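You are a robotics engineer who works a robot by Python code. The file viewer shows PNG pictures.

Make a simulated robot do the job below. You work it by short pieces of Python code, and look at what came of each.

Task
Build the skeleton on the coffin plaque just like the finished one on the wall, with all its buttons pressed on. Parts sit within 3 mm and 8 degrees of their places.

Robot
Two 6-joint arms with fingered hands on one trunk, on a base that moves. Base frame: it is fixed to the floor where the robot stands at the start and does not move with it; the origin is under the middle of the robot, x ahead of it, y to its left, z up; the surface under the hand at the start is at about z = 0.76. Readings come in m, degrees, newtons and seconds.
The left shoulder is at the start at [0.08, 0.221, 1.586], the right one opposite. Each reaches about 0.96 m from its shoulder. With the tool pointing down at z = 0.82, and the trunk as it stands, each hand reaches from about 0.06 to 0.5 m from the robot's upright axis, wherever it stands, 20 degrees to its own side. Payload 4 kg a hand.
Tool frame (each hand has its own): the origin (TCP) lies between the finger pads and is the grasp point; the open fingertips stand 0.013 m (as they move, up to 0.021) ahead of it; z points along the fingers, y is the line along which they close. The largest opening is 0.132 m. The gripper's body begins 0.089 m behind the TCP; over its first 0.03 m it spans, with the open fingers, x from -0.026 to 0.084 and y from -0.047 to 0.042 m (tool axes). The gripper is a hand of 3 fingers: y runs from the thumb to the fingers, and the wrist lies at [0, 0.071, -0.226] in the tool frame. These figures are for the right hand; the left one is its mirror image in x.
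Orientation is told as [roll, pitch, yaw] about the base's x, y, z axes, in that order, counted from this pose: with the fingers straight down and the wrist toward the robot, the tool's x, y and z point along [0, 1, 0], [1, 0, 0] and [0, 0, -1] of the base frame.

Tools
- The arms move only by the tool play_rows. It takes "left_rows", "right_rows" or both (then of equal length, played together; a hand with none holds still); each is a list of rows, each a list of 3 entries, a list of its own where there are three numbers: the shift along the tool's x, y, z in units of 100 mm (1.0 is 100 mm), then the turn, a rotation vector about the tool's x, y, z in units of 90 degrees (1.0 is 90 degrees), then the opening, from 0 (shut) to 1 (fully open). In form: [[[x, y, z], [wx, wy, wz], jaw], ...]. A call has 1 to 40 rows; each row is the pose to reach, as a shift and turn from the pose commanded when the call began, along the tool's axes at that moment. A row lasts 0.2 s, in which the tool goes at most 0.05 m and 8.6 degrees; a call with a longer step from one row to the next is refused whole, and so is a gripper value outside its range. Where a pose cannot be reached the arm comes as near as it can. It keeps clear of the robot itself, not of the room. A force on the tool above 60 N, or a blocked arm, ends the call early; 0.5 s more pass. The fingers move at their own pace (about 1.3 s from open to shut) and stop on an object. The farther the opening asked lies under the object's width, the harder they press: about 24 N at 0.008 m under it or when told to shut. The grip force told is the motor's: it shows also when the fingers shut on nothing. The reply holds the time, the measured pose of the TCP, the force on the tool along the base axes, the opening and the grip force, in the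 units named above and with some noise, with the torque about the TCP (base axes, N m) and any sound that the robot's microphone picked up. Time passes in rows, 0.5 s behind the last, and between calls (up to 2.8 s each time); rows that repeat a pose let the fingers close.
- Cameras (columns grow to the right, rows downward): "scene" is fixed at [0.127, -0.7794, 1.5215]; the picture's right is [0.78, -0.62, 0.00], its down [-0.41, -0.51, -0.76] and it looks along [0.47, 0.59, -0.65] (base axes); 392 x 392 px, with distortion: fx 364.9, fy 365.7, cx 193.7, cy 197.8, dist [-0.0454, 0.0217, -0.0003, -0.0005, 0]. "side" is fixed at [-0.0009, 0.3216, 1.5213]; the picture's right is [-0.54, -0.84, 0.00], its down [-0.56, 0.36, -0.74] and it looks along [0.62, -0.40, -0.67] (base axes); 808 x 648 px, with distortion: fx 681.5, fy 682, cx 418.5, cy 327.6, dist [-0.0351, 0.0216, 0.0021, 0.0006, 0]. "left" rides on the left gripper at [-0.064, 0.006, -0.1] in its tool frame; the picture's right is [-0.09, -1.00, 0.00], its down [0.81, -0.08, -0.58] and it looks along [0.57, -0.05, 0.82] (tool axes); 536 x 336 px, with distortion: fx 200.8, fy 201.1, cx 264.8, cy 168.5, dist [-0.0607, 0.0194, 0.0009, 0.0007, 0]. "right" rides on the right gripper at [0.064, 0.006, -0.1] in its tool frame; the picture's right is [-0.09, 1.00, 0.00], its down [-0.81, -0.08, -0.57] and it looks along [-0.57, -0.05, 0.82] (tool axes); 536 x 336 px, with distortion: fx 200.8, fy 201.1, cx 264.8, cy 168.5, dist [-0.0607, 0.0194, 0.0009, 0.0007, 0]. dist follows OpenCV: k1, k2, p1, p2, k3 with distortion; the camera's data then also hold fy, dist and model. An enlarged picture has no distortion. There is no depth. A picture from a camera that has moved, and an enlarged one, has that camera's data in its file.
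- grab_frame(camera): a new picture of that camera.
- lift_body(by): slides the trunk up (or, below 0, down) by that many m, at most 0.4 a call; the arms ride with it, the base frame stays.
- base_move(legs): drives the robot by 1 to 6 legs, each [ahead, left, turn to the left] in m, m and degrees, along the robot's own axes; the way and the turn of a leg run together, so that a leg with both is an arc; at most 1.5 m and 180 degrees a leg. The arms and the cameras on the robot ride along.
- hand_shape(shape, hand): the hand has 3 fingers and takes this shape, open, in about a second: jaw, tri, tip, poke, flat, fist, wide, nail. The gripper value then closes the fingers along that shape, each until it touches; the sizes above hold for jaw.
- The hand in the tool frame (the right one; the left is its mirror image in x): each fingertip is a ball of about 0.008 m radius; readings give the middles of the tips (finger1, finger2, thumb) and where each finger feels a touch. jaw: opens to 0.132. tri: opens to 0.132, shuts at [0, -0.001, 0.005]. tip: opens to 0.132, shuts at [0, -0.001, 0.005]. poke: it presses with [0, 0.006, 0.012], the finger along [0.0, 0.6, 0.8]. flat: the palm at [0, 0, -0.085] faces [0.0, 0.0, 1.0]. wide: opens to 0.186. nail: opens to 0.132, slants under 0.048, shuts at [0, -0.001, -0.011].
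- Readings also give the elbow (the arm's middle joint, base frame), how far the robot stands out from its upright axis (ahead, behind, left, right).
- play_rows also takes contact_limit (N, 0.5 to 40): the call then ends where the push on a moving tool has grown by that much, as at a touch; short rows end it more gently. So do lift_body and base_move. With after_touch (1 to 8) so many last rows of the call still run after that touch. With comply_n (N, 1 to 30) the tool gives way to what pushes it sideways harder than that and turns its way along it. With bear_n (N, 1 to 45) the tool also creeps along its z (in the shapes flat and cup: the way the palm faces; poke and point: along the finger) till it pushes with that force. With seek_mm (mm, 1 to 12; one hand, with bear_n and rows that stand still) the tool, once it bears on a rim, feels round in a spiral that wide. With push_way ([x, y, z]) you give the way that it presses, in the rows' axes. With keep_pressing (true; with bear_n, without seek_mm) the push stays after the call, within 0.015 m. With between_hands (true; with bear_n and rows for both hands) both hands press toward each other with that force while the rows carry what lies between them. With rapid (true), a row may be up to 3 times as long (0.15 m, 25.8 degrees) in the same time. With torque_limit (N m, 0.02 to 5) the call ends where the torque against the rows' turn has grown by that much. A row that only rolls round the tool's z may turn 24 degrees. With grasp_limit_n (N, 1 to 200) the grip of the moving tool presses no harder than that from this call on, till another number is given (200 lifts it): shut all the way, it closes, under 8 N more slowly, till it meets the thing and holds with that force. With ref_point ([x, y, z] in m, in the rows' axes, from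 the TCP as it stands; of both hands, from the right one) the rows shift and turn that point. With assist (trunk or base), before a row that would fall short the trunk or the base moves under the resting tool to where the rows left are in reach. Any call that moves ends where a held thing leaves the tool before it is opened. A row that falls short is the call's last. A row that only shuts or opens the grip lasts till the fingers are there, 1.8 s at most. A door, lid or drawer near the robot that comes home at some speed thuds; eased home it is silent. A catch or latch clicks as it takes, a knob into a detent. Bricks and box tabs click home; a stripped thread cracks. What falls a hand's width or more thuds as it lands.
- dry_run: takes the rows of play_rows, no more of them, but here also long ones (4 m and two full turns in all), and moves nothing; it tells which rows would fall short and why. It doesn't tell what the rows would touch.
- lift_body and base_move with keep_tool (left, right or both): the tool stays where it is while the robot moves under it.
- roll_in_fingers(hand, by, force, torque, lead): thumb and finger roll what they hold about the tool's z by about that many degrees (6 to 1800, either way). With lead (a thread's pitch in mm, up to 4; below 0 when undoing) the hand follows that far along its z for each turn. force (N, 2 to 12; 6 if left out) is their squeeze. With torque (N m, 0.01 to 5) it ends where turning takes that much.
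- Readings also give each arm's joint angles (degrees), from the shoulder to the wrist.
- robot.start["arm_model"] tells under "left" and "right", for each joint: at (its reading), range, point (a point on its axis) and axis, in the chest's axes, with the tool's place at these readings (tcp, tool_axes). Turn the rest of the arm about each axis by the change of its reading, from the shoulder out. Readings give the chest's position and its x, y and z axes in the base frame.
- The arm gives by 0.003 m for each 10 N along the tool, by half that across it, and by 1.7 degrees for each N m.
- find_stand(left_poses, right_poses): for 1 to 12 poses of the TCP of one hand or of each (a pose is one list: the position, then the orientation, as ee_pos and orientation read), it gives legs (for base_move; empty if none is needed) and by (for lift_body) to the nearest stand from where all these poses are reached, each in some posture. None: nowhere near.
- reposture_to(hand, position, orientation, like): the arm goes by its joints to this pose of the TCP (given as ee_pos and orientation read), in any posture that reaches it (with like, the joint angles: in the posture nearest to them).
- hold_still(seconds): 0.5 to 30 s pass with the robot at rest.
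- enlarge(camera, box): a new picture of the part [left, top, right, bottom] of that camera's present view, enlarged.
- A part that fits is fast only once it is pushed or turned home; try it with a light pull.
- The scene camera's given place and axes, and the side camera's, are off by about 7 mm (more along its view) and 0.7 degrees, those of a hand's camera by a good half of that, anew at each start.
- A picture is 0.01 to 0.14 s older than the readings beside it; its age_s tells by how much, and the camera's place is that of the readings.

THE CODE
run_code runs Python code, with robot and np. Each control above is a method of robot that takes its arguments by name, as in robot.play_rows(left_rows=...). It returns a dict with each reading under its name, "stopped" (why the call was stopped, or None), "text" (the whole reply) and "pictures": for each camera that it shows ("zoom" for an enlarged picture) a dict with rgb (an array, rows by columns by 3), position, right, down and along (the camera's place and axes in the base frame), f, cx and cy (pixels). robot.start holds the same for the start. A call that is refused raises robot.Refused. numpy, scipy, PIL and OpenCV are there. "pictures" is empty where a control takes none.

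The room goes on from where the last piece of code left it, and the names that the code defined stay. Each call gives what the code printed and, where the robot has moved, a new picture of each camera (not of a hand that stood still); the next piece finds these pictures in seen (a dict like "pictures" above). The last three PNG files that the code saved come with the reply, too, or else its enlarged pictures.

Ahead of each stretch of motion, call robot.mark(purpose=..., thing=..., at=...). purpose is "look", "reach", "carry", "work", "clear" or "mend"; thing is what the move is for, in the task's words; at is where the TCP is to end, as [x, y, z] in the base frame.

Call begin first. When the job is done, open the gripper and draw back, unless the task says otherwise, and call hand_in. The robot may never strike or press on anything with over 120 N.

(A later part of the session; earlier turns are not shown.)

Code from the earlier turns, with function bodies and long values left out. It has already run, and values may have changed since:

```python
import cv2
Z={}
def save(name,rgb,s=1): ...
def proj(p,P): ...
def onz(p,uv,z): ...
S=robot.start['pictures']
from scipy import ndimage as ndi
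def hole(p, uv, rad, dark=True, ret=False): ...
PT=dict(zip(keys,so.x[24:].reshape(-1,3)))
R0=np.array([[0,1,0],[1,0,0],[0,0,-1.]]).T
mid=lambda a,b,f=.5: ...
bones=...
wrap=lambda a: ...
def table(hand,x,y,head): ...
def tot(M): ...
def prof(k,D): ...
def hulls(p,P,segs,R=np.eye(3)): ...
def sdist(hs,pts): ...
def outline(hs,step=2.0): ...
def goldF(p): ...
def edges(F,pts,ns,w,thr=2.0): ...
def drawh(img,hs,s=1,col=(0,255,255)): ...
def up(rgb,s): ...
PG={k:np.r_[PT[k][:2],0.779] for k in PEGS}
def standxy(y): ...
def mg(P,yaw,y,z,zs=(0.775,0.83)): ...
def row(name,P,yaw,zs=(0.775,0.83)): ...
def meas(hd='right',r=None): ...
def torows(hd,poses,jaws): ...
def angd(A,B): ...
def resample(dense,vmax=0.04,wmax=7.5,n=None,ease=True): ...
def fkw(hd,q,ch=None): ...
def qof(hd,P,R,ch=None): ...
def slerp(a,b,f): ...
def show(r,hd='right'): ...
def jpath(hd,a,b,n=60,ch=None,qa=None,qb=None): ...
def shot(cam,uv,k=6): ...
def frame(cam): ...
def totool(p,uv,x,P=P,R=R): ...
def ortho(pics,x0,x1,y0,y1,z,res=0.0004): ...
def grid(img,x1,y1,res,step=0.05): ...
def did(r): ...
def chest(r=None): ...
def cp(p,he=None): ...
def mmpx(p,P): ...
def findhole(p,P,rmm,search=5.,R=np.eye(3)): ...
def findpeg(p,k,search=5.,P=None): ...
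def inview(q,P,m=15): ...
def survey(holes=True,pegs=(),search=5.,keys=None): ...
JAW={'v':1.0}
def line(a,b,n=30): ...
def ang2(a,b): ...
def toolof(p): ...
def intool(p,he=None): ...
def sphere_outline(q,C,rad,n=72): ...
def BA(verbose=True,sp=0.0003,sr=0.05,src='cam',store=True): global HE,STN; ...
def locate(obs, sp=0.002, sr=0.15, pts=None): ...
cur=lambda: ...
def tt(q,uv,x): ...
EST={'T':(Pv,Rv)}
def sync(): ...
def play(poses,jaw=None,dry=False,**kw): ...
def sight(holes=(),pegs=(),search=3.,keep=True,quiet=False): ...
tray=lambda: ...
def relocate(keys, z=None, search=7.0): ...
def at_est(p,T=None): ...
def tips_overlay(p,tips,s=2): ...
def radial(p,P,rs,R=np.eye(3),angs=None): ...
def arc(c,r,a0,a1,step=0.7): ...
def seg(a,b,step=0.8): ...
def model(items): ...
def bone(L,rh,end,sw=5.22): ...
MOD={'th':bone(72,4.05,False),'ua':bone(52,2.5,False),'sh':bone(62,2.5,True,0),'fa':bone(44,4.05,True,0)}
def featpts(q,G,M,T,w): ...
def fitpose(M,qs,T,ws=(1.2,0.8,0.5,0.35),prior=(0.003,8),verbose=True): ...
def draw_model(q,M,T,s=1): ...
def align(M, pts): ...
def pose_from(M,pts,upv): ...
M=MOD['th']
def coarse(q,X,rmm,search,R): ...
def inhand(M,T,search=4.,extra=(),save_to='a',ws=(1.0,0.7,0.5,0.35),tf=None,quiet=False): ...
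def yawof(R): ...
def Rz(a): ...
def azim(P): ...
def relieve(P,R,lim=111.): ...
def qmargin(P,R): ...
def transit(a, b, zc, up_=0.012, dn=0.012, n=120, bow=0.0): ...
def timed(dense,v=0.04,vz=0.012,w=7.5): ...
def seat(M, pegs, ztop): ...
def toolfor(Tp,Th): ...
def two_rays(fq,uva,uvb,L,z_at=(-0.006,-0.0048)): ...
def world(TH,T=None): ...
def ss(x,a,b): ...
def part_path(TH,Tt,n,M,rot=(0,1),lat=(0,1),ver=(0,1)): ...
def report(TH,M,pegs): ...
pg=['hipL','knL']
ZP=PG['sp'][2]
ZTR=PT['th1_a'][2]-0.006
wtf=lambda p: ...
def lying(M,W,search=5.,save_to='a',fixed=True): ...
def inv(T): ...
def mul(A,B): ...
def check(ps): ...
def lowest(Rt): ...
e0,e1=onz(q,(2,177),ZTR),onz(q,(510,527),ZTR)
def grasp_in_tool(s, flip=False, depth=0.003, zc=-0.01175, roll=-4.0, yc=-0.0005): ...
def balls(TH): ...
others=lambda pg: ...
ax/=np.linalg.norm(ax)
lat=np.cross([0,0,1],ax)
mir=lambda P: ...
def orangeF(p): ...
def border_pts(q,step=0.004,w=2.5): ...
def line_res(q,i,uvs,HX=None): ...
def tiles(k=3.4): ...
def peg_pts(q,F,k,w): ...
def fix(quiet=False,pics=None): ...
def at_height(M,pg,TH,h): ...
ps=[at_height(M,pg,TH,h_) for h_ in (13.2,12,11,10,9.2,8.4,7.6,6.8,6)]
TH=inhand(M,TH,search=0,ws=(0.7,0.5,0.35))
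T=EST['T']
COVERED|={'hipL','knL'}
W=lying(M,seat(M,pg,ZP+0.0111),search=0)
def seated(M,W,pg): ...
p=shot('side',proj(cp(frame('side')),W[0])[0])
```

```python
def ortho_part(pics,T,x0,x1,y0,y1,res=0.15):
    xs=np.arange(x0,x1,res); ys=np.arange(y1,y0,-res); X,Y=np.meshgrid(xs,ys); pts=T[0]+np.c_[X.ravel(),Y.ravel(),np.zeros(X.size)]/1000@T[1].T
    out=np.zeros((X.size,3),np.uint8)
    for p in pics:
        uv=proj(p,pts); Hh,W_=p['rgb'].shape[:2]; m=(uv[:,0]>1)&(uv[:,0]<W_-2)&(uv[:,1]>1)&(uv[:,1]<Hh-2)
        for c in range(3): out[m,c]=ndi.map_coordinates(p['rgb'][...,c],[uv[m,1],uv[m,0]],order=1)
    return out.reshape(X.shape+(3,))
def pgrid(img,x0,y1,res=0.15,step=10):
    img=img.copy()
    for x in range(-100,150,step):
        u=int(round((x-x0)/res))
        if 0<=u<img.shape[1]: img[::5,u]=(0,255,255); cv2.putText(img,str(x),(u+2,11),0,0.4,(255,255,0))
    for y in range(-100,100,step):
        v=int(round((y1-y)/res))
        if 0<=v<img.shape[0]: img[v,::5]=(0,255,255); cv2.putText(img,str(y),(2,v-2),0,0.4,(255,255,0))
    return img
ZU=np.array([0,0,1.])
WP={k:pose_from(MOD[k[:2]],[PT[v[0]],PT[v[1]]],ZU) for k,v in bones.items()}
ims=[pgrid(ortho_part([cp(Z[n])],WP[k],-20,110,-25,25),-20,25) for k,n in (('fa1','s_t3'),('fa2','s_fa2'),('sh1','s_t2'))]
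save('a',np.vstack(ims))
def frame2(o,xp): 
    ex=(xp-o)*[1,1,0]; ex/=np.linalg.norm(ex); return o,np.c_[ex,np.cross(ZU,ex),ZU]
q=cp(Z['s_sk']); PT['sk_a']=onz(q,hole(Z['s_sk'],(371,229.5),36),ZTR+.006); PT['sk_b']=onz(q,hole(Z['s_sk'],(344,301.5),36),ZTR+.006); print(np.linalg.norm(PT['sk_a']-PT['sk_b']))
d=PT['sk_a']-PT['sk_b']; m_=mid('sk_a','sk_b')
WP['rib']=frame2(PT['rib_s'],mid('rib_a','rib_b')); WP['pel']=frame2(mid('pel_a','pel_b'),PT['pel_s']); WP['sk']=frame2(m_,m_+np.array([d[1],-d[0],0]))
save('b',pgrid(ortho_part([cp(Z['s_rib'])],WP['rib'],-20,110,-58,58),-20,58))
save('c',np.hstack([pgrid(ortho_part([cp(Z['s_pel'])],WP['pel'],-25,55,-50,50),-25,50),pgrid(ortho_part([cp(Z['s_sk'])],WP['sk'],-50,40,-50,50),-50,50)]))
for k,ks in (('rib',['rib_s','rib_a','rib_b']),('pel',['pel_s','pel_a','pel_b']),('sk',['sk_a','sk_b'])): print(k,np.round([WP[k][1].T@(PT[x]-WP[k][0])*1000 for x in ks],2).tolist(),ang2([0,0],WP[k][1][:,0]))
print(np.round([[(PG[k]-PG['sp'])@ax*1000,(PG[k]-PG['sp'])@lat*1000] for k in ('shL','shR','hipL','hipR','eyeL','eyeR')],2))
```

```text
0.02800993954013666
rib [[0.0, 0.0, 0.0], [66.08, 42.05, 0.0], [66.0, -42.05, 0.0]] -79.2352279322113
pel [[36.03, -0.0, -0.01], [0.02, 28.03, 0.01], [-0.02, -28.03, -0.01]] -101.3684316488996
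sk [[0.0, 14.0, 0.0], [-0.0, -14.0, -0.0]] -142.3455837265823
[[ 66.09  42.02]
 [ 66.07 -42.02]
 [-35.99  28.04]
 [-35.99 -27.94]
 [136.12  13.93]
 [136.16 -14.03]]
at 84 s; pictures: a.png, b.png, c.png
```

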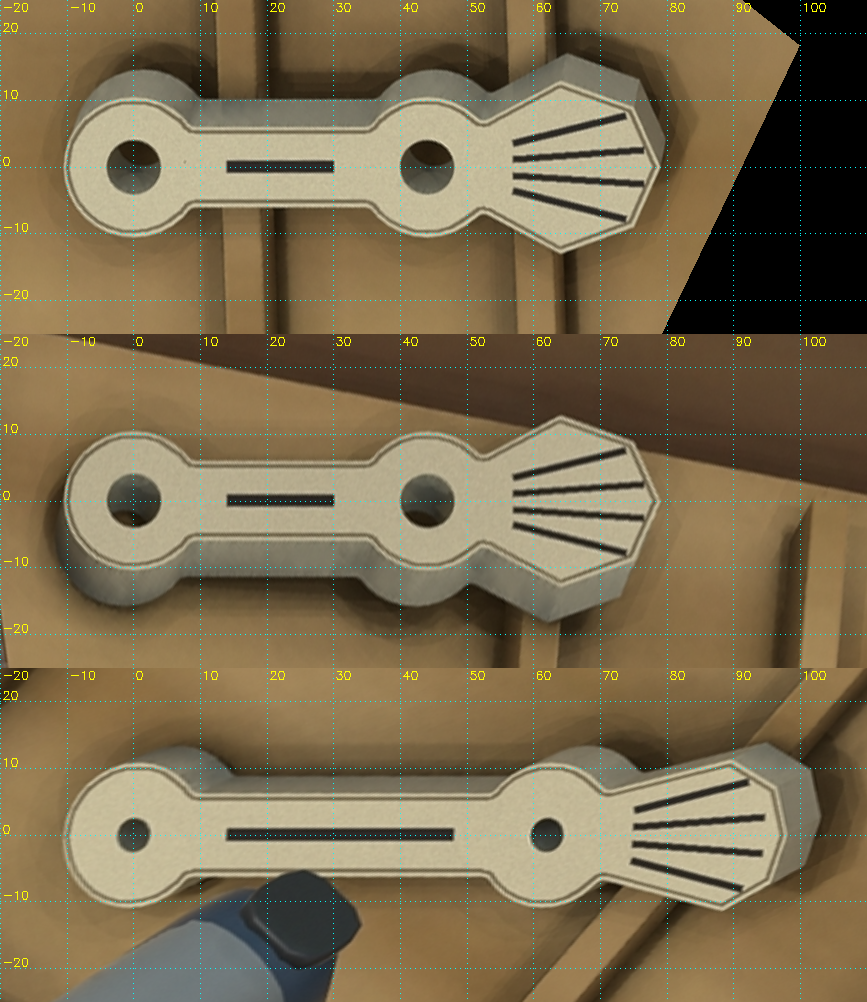

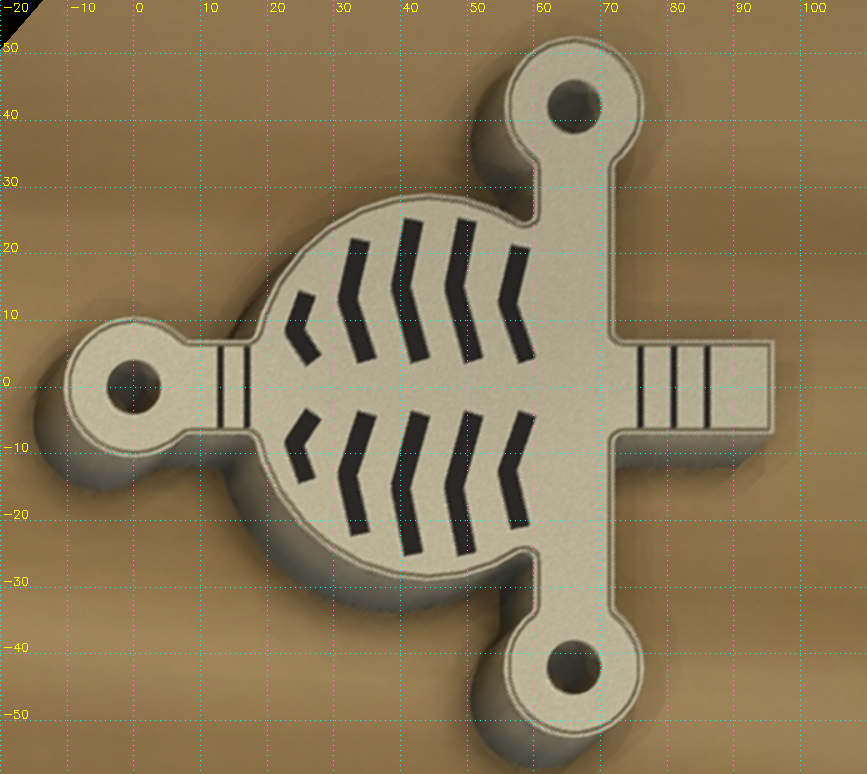

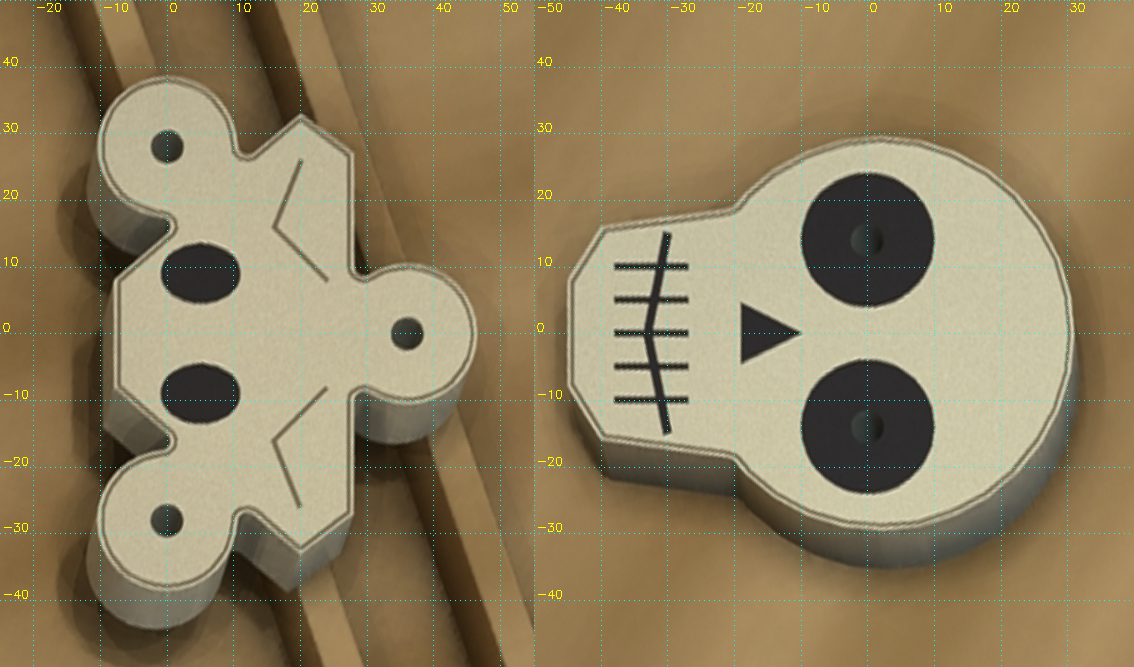

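```python
TA=ang2([0,0],ax); print('table angle',TA, ang2(e1,e0))
RT=Rz(TA); tr=lambda P:(RT.T@np.array(P))[:2]*1000; fromtr=lambda u,v,z:np.r_[(RT@[u/1000,v/1000,0])[:2],z]
ims=[]
for names,(u0,u1,v0,v1) in ((('s_t3','s_t2','s_fa2','s_t1'),(440,800,-75,245)),):
    im=ortho_part([cp(dict(S['side'],cam='side'))]+[cp(Z[n]) for n in names],(np.array([0,0,ZTR+.008]),RT),u0,u1,v0,v1,0.33)
def tgrid(img,x0,y1,res,step=20):
    img=img.copy()
    for x in range(400,1000,step):
        u=int(round((x-x0)/res))
        if 0<=u<img.shape[1]: img[::6,u]=(0,255,255); cv2.putText(img,str(x),(u+2,11),0,0.35,(255,255,0))
    for y in range(-700,400,step):
        v=int(round((y1-y)/res))
        if 0<=v<img.shape[0]: img[v,::6]=(0,255,255); cv2.putText(img,str(y),(2,v-2),0,0.35,(255,255,0))
    return img
save('a',tgrid(im,u0,v1,0.33))
def profile(p,u0,u1,v0,v1,z):
    im=ortho_part([p],(np.array([0,0,z]),RT),u0,u1,v0,v1,0.1).astype(float).mean(2); pr=np.median(im,1); vs=np.arange(v1,v0,-0.1)[:len(pr)]; g_=ndi.gaussian_filter1d(pr,2.5,order=1)*10
    idx=[i for i in range(3,len(g_)-3) if abs(g_[i])>4 and abs(g_[i])==np.abs(g_[i-3:i+4]).max()]
    return [(round(float(vs[i]),1),int(g_[i])) for i in idx]
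for n,u0,u1,v0,v1 in (('s_t1',630,660,-25,0),('s_t1',620,650,20,45),('s_t2',630,650,125,150),('s_t2',640,660,165,192),('s_t3',500,520,125,150),('s_pel',600,630,-165,-120)):
    print(n,v0,profile(cp(Z[n]),u0,u1,v0,v1,ZTR+.008))
for n,u0,u1,v0,v1 in (('scene_t1',630,660,-25,0),('scene_t1',620,650,20,45),('scene_t1',580,620,125,150),('scene_t1',580,620,165,192),('scene_t2',600,630,-165,-120)):
    print(n,v0,profile(cp(Z[n]),u0,u1,v0,v1,ZTR+.008))
print({k:np.round(tr(PT[k]),1).tolist() for k in PT if k[:2] in('th','ua','sh','fa') and '_' in k})
```

```text
table angle 7.680819588854337 7.712465991931712
s_t1 -25 [(-0.5, -34), (-2.6, 13), (-5.0, 76), (-10.7, -55), (-14.1, 13), (-15.6, 6)]
s_t1 20 [(43.4, -37), (41.1, 16), (39.1, 69), (33.3, -61), (30.0, 13), (28.7, 6)]
s_t2 125 [(145.9, -10), (145.1, 12), (143.9, -4), (143.3, -4), (141.9, 5), (141.0, -5), (138.9, -39), (135.1, 55), (129.3, -52), (125.9, 11)]
s_t2 165 [(186.1, 145), (184.6, -6), (182.6, -38), (180.5, 31), (179.1, 66), (173.3, -70), (170.7, 5), (169.8, 10), (169.0, 10)]
s_t3 125 [(139.1, -45), (136.9, 22), (135.3, 66), (129.6, -68), (126.5, 12), (125.7, 11)]
s_pel -165 [(-131.1, -4), (-132.9, -7), (-135.2, -23), (-135.9, -23), (-137.1, 8), (-138.0, 8), (-140.7, 72), (-146.4, -50), (-150.2, 7), (-156.8, -4), (-158.1, -5), (-161.7, -27), (-164.0, 7)]
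scene_t1 -25 [(-5.2, 12), (-11.1, -36), (-16.0, -4), (-18.8, 16), (-23.2, 4), (-24.4, 4)]
scene_t1 20 [(38.9, 6), (32.8, -33), (27.5, -4), (24.7, 16)]
scene_t1 125 [(135.8, 4), (134.4, 5), (128.6, -26)]
scene_t1 165 [(172.8, -25)]
scene_t2 -165 [(-140.7, 16), (-147.0, -42), (-151.0, -6), (-153.2, 19), (-158.6, 5)]
{'th1_a': [735.6, -28.3], 'th1_b': [664.3, -38.3], 'th2_a': [598.7, -37.1], 'th2_b': [526.7, -40.8], 'ua1_a': [605.2, 13.8], 'ua1_b': [553.4, 9.2], 'ua2_a': [740.0, 193.9], 'ua2_b': [687.9, 193.6], 'sh1_k': [709.4, 69.7], 'sh1_a': [669.8, 117.0], 'sh2_k': [508.1, 68.1], 'sh2_a': [569.8, 74.6], 'fa1_e': [551.6, 117.9], 'fa1_w': [553.2, 161.9], 'fa2_e': [750.8, 100.3], 'fa2_w': [754.4, 56.8]}
at 84 s; pictures: a.png
```

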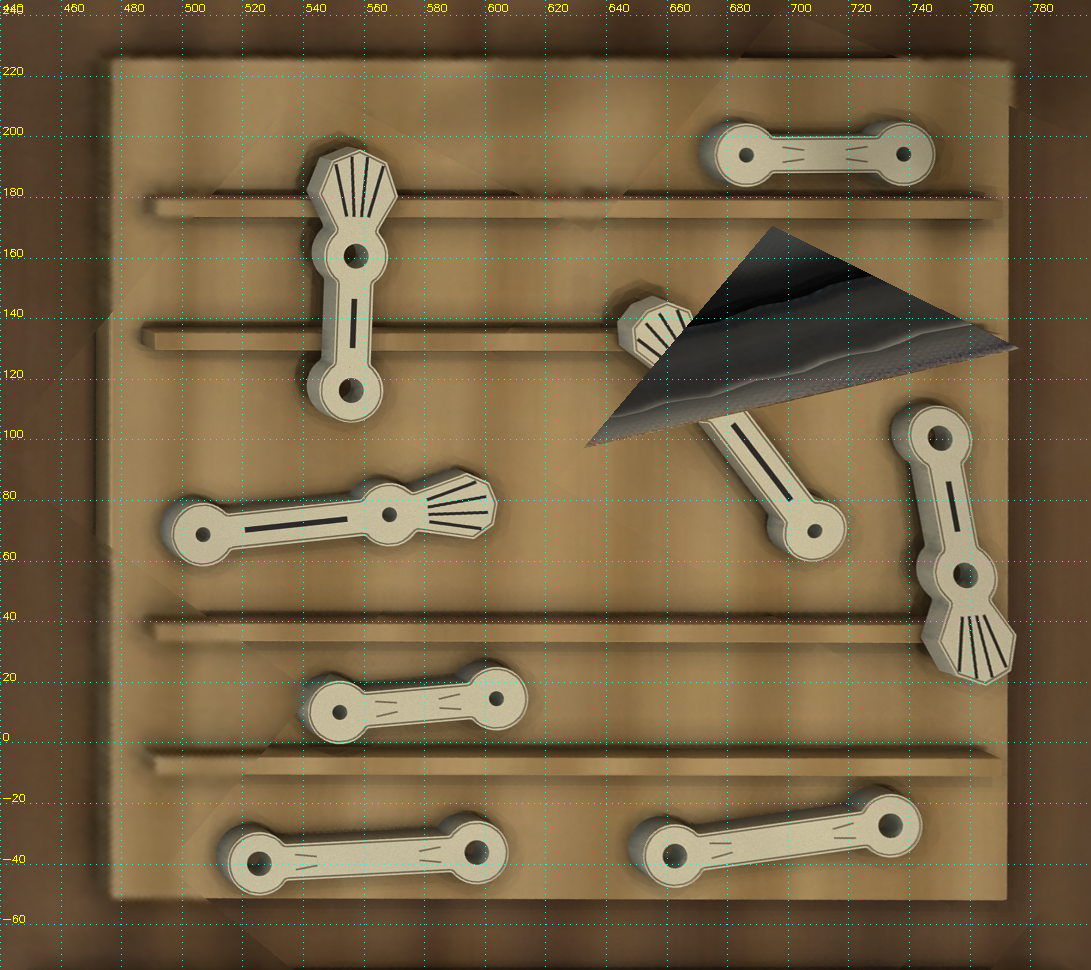

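```python
import inspect
import dis
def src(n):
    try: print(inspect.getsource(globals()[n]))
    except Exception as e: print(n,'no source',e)
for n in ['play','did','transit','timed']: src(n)
print(EST.keys(), JAW, {k:(np.round(v[0],4), round(yawof(v[1]),1)) for k,v in WP.items()})
```

```text
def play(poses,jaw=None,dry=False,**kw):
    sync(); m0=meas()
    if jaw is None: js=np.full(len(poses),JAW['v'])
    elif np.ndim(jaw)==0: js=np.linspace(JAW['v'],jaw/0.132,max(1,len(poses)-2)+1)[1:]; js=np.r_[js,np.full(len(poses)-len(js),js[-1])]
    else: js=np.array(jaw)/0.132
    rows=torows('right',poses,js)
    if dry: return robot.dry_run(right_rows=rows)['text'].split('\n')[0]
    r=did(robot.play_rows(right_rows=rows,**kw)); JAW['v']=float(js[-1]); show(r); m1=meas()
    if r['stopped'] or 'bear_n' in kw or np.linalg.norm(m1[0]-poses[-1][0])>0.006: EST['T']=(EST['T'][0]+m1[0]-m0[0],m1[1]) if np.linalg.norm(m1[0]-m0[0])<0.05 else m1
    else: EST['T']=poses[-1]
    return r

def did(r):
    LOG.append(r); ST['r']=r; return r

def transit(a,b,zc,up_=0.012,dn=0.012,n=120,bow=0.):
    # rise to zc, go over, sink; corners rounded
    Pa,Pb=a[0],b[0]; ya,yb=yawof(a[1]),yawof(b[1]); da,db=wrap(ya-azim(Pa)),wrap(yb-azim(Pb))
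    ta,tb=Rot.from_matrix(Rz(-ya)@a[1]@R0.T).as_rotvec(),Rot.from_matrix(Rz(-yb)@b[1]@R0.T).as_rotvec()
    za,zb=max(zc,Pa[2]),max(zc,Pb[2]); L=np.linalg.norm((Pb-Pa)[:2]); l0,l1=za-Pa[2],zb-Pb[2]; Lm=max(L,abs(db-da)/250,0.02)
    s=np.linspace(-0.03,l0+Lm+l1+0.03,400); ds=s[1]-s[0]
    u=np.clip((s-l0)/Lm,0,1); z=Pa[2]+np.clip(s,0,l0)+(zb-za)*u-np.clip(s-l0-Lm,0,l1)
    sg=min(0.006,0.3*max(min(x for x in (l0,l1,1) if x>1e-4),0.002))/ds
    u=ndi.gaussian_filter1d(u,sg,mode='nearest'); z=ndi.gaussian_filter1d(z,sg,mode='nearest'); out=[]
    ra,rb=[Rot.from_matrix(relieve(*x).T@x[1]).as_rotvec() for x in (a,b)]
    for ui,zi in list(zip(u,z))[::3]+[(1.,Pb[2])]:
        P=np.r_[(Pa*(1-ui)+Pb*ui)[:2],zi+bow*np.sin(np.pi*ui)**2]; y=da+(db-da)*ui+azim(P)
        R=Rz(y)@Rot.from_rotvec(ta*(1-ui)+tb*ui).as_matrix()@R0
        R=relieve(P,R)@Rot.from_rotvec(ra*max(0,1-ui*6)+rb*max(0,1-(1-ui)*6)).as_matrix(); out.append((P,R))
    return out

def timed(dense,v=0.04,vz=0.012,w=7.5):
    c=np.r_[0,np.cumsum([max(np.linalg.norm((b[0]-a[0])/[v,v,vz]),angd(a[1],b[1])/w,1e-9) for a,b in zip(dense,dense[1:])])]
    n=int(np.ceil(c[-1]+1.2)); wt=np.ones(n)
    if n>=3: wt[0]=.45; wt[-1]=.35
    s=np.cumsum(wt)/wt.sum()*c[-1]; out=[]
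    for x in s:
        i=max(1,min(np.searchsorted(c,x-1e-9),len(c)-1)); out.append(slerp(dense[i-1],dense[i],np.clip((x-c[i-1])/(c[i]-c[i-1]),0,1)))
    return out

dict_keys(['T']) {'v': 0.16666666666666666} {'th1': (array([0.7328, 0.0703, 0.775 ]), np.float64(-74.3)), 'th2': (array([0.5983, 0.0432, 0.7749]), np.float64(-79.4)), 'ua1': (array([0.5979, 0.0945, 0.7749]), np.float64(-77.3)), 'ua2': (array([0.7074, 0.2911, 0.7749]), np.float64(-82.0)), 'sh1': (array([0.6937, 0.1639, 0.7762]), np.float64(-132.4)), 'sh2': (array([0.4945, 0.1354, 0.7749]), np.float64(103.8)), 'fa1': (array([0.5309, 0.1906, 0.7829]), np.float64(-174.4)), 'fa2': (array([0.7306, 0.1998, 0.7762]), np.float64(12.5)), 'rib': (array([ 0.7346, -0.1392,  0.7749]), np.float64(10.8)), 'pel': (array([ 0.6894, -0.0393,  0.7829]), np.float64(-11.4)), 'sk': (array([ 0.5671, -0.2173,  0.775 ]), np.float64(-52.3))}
at 84 s; pictures: none, as the robot has not moved
```

```python
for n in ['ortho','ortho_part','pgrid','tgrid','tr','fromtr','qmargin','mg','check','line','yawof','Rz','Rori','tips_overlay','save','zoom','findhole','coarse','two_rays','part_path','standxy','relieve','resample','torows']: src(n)
save('s.png',robot.grab_frame(camera='side')['pictures']['side']['rgb'])
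save('r.png',robot.grab_frame(camera='right')['pictures']['right']['rgb'],2)
save('c.png',robot.grab_frame(camera='scene')['pictures']['scene']['rgb'],2)
```

```text
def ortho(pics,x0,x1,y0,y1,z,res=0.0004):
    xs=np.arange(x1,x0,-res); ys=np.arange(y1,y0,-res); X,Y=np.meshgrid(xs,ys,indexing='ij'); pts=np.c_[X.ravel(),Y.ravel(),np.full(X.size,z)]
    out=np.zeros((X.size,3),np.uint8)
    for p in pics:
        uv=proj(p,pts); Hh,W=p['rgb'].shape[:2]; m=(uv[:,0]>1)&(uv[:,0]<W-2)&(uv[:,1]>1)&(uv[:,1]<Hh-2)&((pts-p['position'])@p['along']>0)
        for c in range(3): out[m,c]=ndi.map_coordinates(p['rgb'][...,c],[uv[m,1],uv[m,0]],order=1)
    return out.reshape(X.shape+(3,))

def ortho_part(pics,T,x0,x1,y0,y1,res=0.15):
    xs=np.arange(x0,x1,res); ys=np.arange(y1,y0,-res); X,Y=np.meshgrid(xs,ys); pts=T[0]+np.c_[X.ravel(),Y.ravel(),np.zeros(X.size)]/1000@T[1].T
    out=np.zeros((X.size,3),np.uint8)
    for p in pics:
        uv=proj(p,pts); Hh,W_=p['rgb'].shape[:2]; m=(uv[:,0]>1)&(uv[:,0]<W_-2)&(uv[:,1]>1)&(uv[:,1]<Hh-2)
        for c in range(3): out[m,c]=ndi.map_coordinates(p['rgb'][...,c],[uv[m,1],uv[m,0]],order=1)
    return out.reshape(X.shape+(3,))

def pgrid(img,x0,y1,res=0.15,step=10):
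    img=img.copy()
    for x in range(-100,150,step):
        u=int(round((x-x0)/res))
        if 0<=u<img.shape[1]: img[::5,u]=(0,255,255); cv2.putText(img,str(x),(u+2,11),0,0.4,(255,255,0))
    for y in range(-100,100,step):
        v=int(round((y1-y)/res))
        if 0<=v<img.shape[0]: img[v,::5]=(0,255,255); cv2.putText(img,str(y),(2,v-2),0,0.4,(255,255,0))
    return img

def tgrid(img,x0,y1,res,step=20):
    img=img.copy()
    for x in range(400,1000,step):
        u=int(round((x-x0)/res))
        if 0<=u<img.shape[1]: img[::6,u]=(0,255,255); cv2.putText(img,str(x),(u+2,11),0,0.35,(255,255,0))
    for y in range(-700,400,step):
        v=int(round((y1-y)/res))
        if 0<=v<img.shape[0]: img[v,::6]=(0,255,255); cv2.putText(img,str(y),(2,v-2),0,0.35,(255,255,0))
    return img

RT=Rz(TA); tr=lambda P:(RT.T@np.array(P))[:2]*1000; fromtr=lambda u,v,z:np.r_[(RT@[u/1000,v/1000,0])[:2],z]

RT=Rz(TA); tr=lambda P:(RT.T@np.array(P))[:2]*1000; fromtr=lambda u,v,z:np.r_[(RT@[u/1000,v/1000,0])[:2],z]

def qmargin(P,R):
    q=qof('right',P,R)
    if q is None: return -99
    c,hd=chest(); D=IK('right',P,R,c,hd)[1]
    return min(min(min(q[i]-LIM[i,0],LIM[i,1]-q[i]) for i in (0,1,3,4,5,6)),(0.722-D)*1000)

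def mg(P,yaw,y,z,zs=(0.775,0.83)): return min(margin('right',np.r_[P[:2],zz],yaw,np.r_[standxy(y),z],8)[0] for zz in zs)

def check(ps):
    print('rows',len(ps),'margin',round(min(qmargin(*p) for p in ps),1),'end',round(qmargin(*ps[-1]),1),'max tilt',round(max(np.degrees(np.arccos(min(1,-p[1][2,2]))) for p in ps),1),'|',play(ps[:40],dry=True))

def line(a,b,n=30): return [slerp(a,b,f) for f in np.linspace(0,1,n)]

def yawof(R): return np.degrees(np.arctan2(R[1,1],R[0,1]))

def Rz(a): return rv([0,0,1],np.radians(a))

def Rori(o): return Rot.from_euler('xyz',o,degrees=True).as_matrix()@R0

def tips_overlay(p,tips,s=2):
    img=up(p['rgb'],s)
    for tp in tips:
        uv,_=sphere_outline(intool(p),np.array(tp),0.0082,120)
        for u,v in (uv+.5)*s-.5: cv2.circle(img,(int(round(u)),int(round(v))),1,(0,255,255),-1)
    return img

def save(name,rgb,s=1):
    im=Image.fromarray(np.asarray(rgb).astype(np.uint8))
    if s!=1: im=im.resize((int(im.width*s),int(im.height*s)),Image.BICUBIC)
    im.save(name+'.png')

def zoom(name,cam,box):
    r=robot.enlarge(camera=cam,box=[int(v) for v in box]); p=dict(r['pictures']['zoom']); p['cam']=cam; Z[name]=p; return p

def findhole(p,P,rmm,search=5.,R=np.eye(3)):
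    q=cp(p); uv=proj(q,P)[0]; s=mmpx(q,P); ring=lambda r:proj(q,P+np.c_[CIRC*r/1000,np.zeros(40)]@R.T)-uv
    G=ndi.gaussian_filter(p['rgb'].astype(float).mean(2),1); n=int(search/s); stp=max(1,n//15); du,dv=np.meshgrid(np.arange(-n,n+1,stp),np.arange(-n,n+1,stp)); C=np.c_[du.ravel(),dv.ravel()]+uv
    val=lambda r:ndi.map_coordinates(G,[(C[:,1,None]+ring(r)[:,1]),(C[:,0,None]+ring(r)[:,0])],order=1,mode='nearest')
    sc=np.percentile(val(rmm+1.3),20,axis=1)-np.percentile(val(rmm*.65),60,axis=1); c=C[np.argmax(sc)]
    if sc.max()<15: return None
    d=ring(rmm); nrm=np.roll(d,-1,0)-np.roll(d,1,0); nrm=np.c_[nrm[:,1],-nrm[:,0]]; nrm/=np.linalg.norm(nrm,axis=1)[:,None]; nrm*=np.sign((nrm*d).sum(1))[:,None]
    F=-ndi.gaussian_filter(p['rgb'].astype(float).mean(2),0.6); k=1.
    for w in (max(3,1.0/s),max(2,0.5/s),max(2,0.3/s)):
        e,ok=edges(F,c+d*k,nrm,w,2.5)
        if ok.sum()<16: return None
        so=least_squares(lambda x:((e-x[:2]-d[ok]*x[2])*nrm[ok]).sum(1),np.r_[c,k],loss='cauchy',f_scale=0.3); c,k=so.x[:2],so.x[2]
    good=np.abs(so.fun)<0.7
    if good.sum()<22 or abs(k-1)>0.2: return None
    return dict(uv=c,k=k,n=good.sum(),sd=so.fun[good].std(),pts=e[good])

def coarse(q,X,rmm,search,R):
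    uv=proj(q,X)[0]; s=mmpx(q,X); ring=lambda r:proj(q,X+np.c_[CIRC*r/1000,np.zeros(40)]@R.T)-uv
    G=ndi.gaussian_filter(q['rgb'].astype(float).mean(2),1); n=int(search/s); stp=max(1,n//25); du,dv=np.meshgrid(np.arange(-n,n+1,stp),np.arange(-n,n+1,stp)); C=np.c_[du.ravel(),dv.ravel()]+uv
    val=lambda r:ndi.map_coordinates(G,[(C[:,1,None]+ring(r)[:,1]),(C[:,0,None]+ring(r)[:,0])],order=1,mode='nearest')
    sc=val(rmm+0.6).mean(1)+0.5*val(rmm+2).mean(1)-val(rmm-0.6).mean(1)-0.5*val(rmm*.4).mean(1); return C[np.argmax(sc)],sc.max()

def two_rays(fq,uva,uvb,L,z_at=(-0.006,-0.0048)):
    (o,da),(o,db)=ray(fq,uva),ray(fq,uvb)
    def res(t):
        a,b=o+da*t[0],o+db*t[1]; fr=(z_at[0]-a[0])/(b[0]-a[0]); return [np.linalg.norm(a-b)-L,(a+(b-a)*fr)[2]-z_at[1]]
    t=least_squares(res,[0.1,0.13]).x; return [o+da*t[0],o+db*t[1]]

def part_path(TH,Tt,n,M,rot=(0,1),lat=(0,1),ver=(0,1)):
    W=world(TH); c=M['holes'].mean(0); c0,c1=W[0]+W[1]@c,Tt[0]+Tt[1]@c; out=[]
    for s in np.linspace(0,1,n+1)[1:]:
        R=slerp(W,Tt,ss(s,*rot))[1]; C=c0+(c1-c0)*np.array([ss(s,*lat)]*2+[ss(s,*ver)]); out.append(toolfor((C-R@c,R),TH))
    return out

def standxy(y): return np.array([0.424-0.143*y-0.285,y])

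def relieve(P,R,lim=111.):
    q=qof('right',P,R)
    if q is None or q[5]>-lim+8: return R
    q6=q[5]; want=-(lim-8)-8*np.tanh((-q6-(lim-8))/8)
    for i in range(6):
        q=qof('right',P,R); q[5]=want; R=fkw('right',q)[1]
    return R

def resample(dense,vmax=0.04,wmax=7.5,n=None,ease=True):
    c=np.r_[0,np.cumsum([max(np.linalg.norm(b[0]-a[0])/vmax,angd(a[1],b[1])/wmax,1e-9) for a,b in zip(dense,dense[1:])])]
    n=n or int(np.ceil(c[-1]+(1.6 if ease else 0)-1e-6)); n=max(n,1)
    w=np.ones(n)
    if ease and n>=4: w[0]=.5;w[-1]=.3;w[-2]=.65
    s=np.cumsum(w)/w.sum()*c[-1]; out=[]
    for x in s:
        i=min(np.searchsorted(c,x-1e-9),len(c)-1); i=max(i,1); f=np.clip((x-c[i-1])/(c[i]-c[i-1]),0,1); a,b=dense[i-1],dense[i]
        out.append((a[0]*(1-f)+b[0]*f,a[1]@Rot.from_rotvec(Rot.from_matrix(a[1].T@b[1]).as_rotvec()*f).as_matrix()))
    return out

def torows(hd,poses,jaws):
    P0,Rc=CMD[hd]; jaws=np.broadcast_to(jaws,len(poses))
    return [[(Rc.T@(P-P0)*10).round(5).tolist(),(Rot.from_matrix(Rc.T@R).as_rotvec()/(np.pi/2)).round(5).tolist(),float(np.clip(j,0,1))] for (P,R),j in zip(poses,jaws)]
at 84 s; pictures: s.png.png, r.png.png, c.png.png
```

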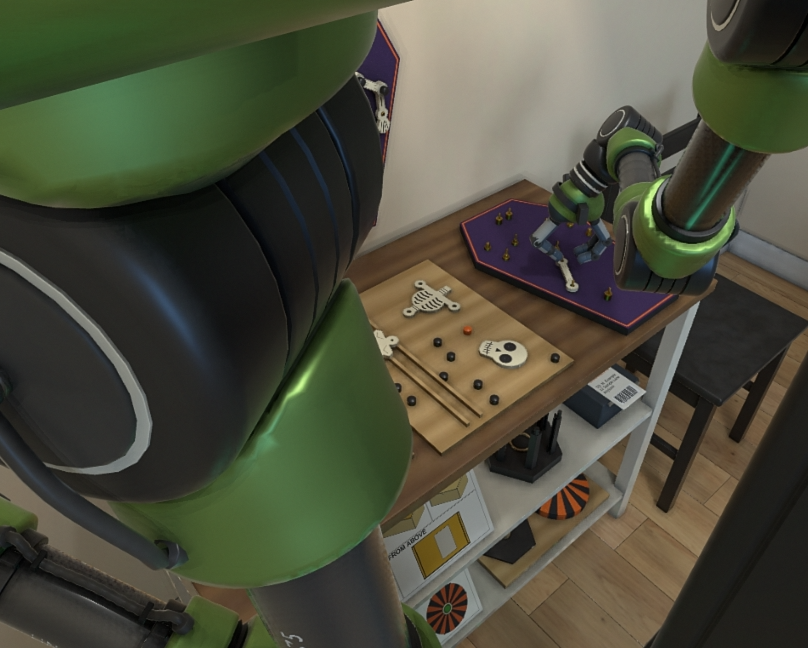

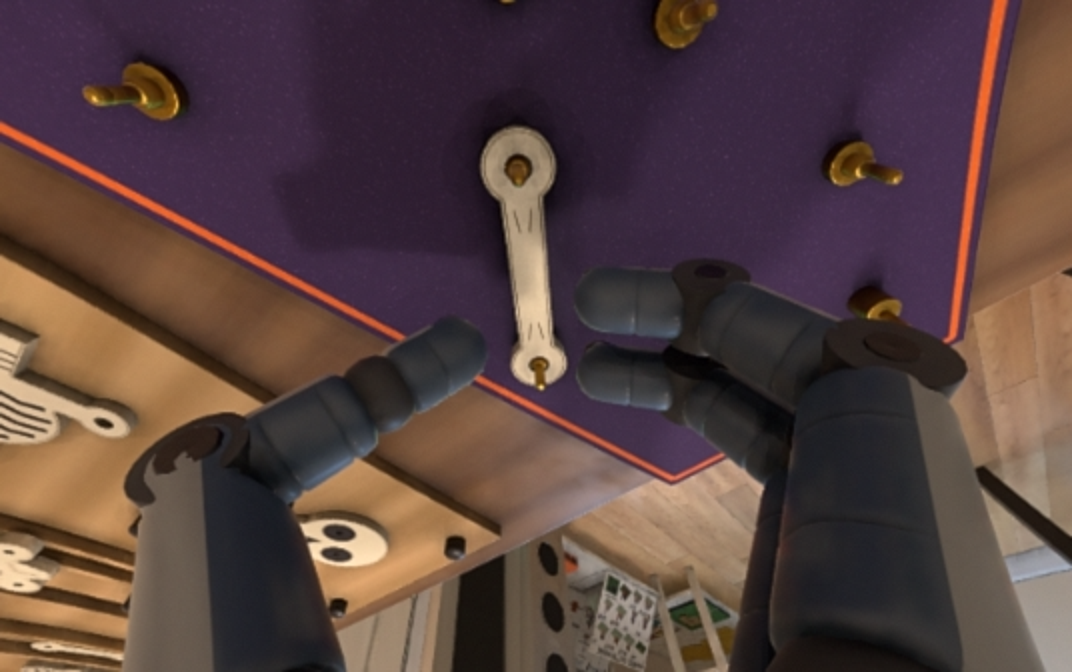

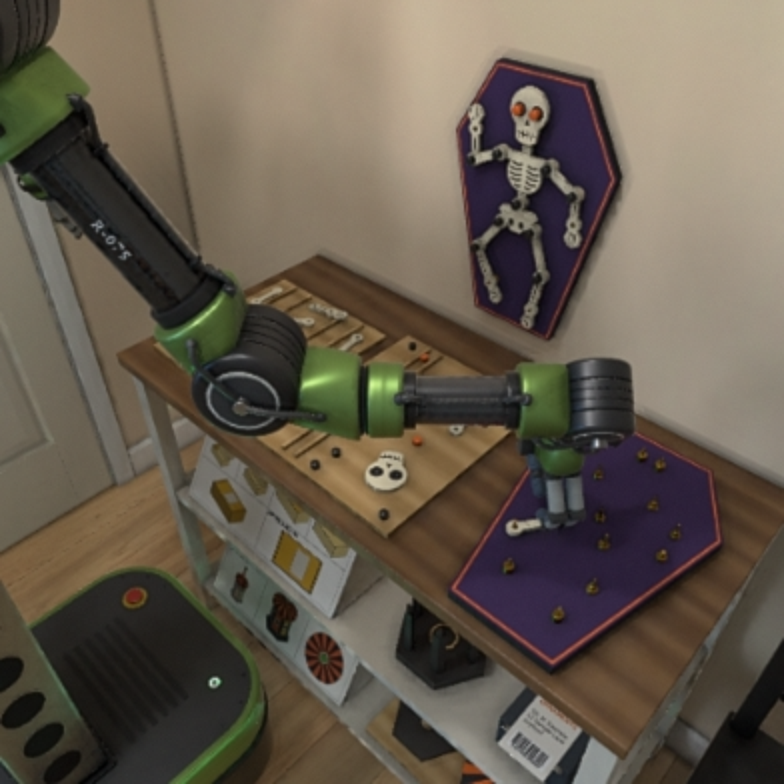

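```python
M=MOD['th']; W=WP['th1']
print(np.round(W[0],4), np.degrees(np.arctan2(W[1][1,0],W[1][0,0])))
def pinch_pose(W,s,z,side,yoff=0.):
    # vertical tool over the shank at s; side=+1: tool y = part +y
    ax=np.degrees(np.arctan2(W[1][1,0],W[1][0,0])); R=Rz(ax+90*side)@R0
    P=W[0]+W[1]@[s,0,0]+R[:,1]*yoff; return np.r_[P[:2],z],R
T1=pinch_pose(W,0.042,ZTR+0.028,+1,0.002); print(T1[0],yawof(T1[1]))
ps=timed(transit(EST['T'],T1,0.835),v=0.045,vz=0.014); check(ps)
robot.mark(purpose='reach',thing='thigh bone',at=T1[0].tolist())
r=play(ps,jaw=0.0175)
o=sight(tray())
Wn=lying(M,W)
save('r',frame('right')['rgb'],2)
```

```text
[0.7328 0.0703 0.775 ] -164.3096367762682
[0.6929 0.057  0.797 ] -74.3096367762682
rows 16 margin 12.9 end 25.6 max tilt 2.5 | every row is in reach
t 87.4 stop None pos [0.6912, 0.057, 0.7974] ori [-0.1, -0.2, -74.3] F [-0.2, 0.3, 0.2] open 0.0194 grip 0.1 chest 1.4116
   > right joints allow a turn about the tool's z of: [70.0, -50.0]
seen ['pel_a', 'th1_a', 'th1_b', 'ua1_a', 'ua1_b', 'sh1_a', 'sh2_k', 'fa1_w'] pose [0.6921 0.058  0.796 ] [ -0.13  -0.15 -74.3 ] vs est [-0.73  0.93 -0.98] err px 0.46
fit n 288 inl 0.94 med 0.21 sd mm [0.01 0.01 0.05] deg [0.18 0.08 0.01]
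centre [698.11  60.59 775.01] up (deg) [ 0.03 -0.26] axis -164.32
at 87 s; pictures: scene, right, side, a.png, r.png
```

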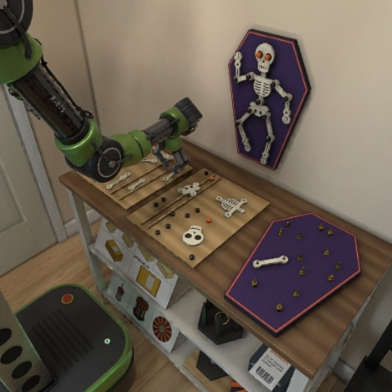

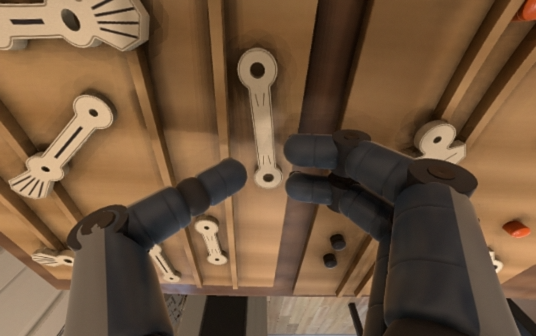

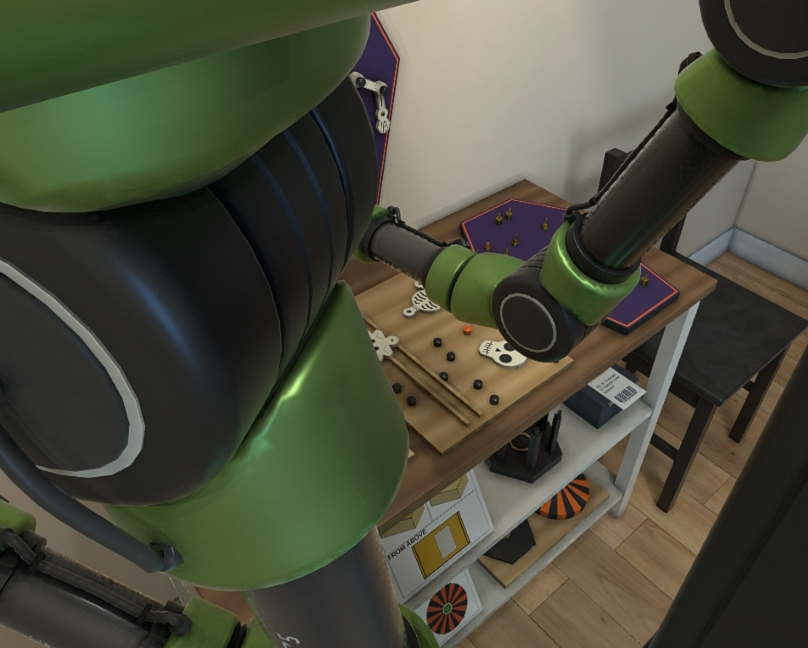

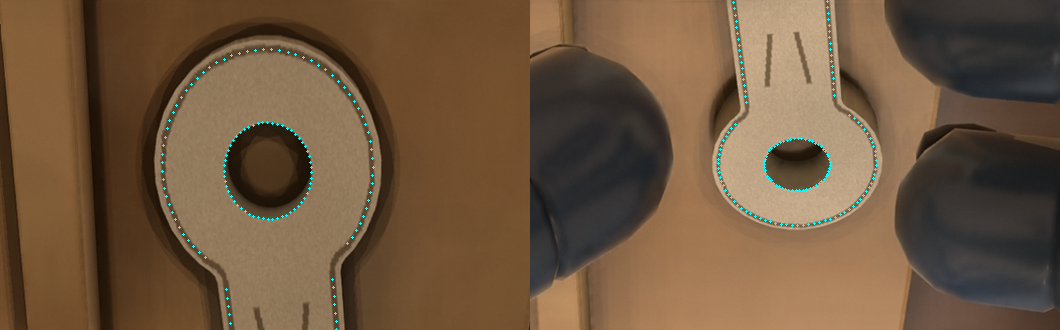

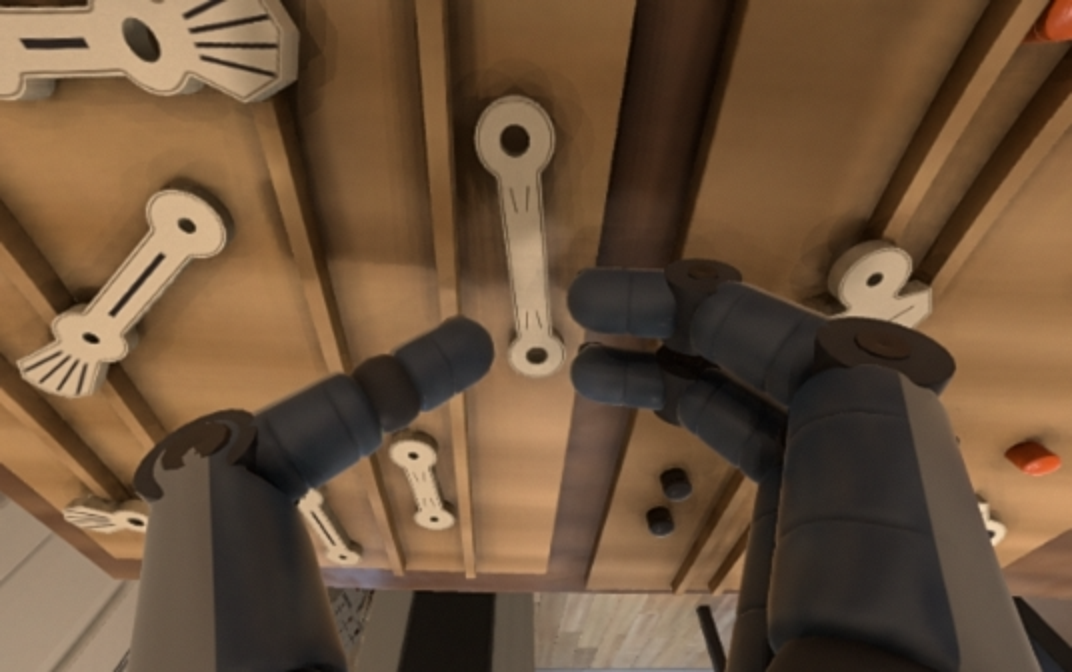

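```python
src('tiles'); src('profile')
WP['th1']=Wn
tl=[wtf(p) for p in tiles()]
def tortho(pics,u0,u1,v0,v1,z,res=0.2):
    return tgrid(ortho_part(pics,(np.r_[0,0,z],RT),u0,u1,v0,v1,res),u0,v1,res,10)
a=tortho(tl,620,790,-70,20,ZTR+0.008,0.17); b=tortho(tl,620,790,-70,20,ZTR,0.17)
save('a',np.vstack([a,b]))
```

```text
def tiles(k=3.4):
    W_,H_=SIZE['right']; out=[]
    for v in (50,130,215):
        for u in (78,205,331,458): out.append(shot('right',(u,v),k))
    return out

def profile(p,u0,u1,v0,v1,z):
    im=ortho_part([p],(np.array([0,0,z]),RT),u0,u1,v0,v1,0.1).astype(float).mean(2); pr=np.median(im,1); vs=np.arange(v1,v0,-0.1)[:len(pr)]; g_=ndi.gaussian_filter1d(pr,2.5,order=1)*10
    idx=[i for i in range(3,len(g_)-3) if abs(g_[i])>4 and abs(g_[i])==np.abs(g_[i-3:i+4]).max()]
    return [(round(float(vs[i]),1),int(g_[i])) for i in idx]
at 87 s; pictures: a.png
```

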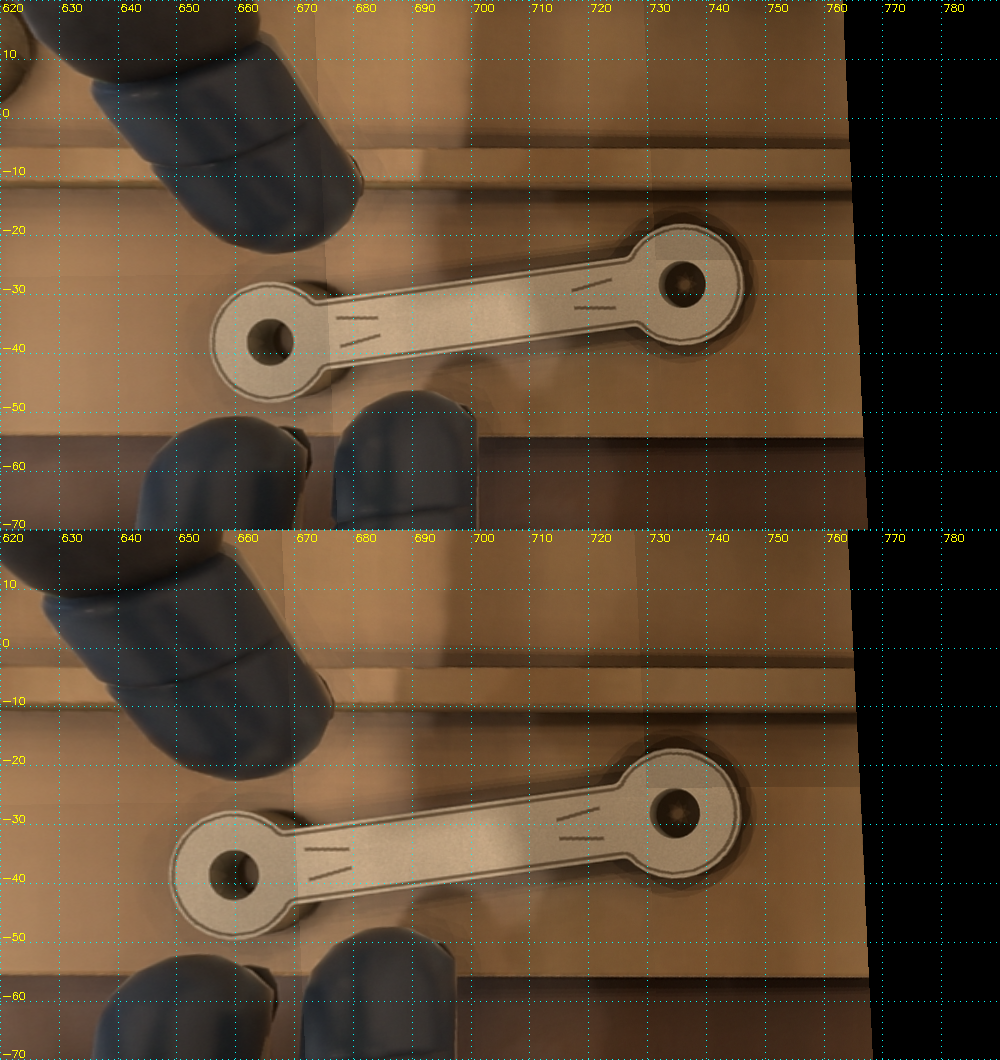

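```python
W=WP['th1']
T2=pinch_pose(W,0.042,ZTR-0.003,+1,0.0015)
robot.mark(purpose='reach',thing='thigh bone',at=[*T2[0][:2],ZTR])
a=EST['T']; mid_=(np.r_[T2[0][:2],ZTR+0.015],T2[1])
ps=[slerp(a,mid_,.5),mid_]+[(np.r_[T2[0][:2],ZTR+z],T2[1]) for z in (0.010,0.006,0.003,0.001,-0.001,-0.003)]
r=play(ps,contact_limit=2.5)
o=sight([k for k in tray() if k[:3]!='th1'],keep=False)
TH=inhand(M,mul(inv(EST['T']),W),search=3)
print(np.round((world(TH)[0]-W[0])*1000,2)); balls(TH)
save('r',frame('right')['rgb'],2)
```

```text
t 89.8 stop stopped in row 8 (right hand): the force on the tool changed by as much as was asked; the commanded pose now lies on the row's line, as far along as the tool got pos [0.694, 0.0553, 0.7682] ori [0.3, 0.1, -74.4] F [0.9, -0.1, 1.1] open 0.0177 grip 0.0 chest 1.4116
   > right_touch: [-, -, [0.001, -0.0253, -0.0083]]
   > right joints allow a turn about the tool's z of: [70.0, -270.0]
   > stopped in row 8 (right hand): the force on the tool changed by as much as was asked; the commanded pose now lies on the row's line, as far along as the tool got
seen ['ua1_a', 'ua1_b', 'fa1_w'] pose [0.6939 0.0566 0.7691] [  0.23   0.17 -74.34] vs est [-1.01  0.39  2.35] err px 0.05
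fit n 277 inl 0.91 med 0.25 sd mm [0.01 0.01 0.04] deg [0.13 0.04 0.01]
centre [ 5.2  -2.66 -5.97] up (deg) [ 0.25 -0.01] axis 179.97
[ 0.08 -0.    0.06]
balls in part [[29.5, 19.8, 5.0], [53.2, 19.2, 4.4], [41.4, -14.7, 6.1]]
at 90 s; pictures: scene, right, side, a.png, r.png
```

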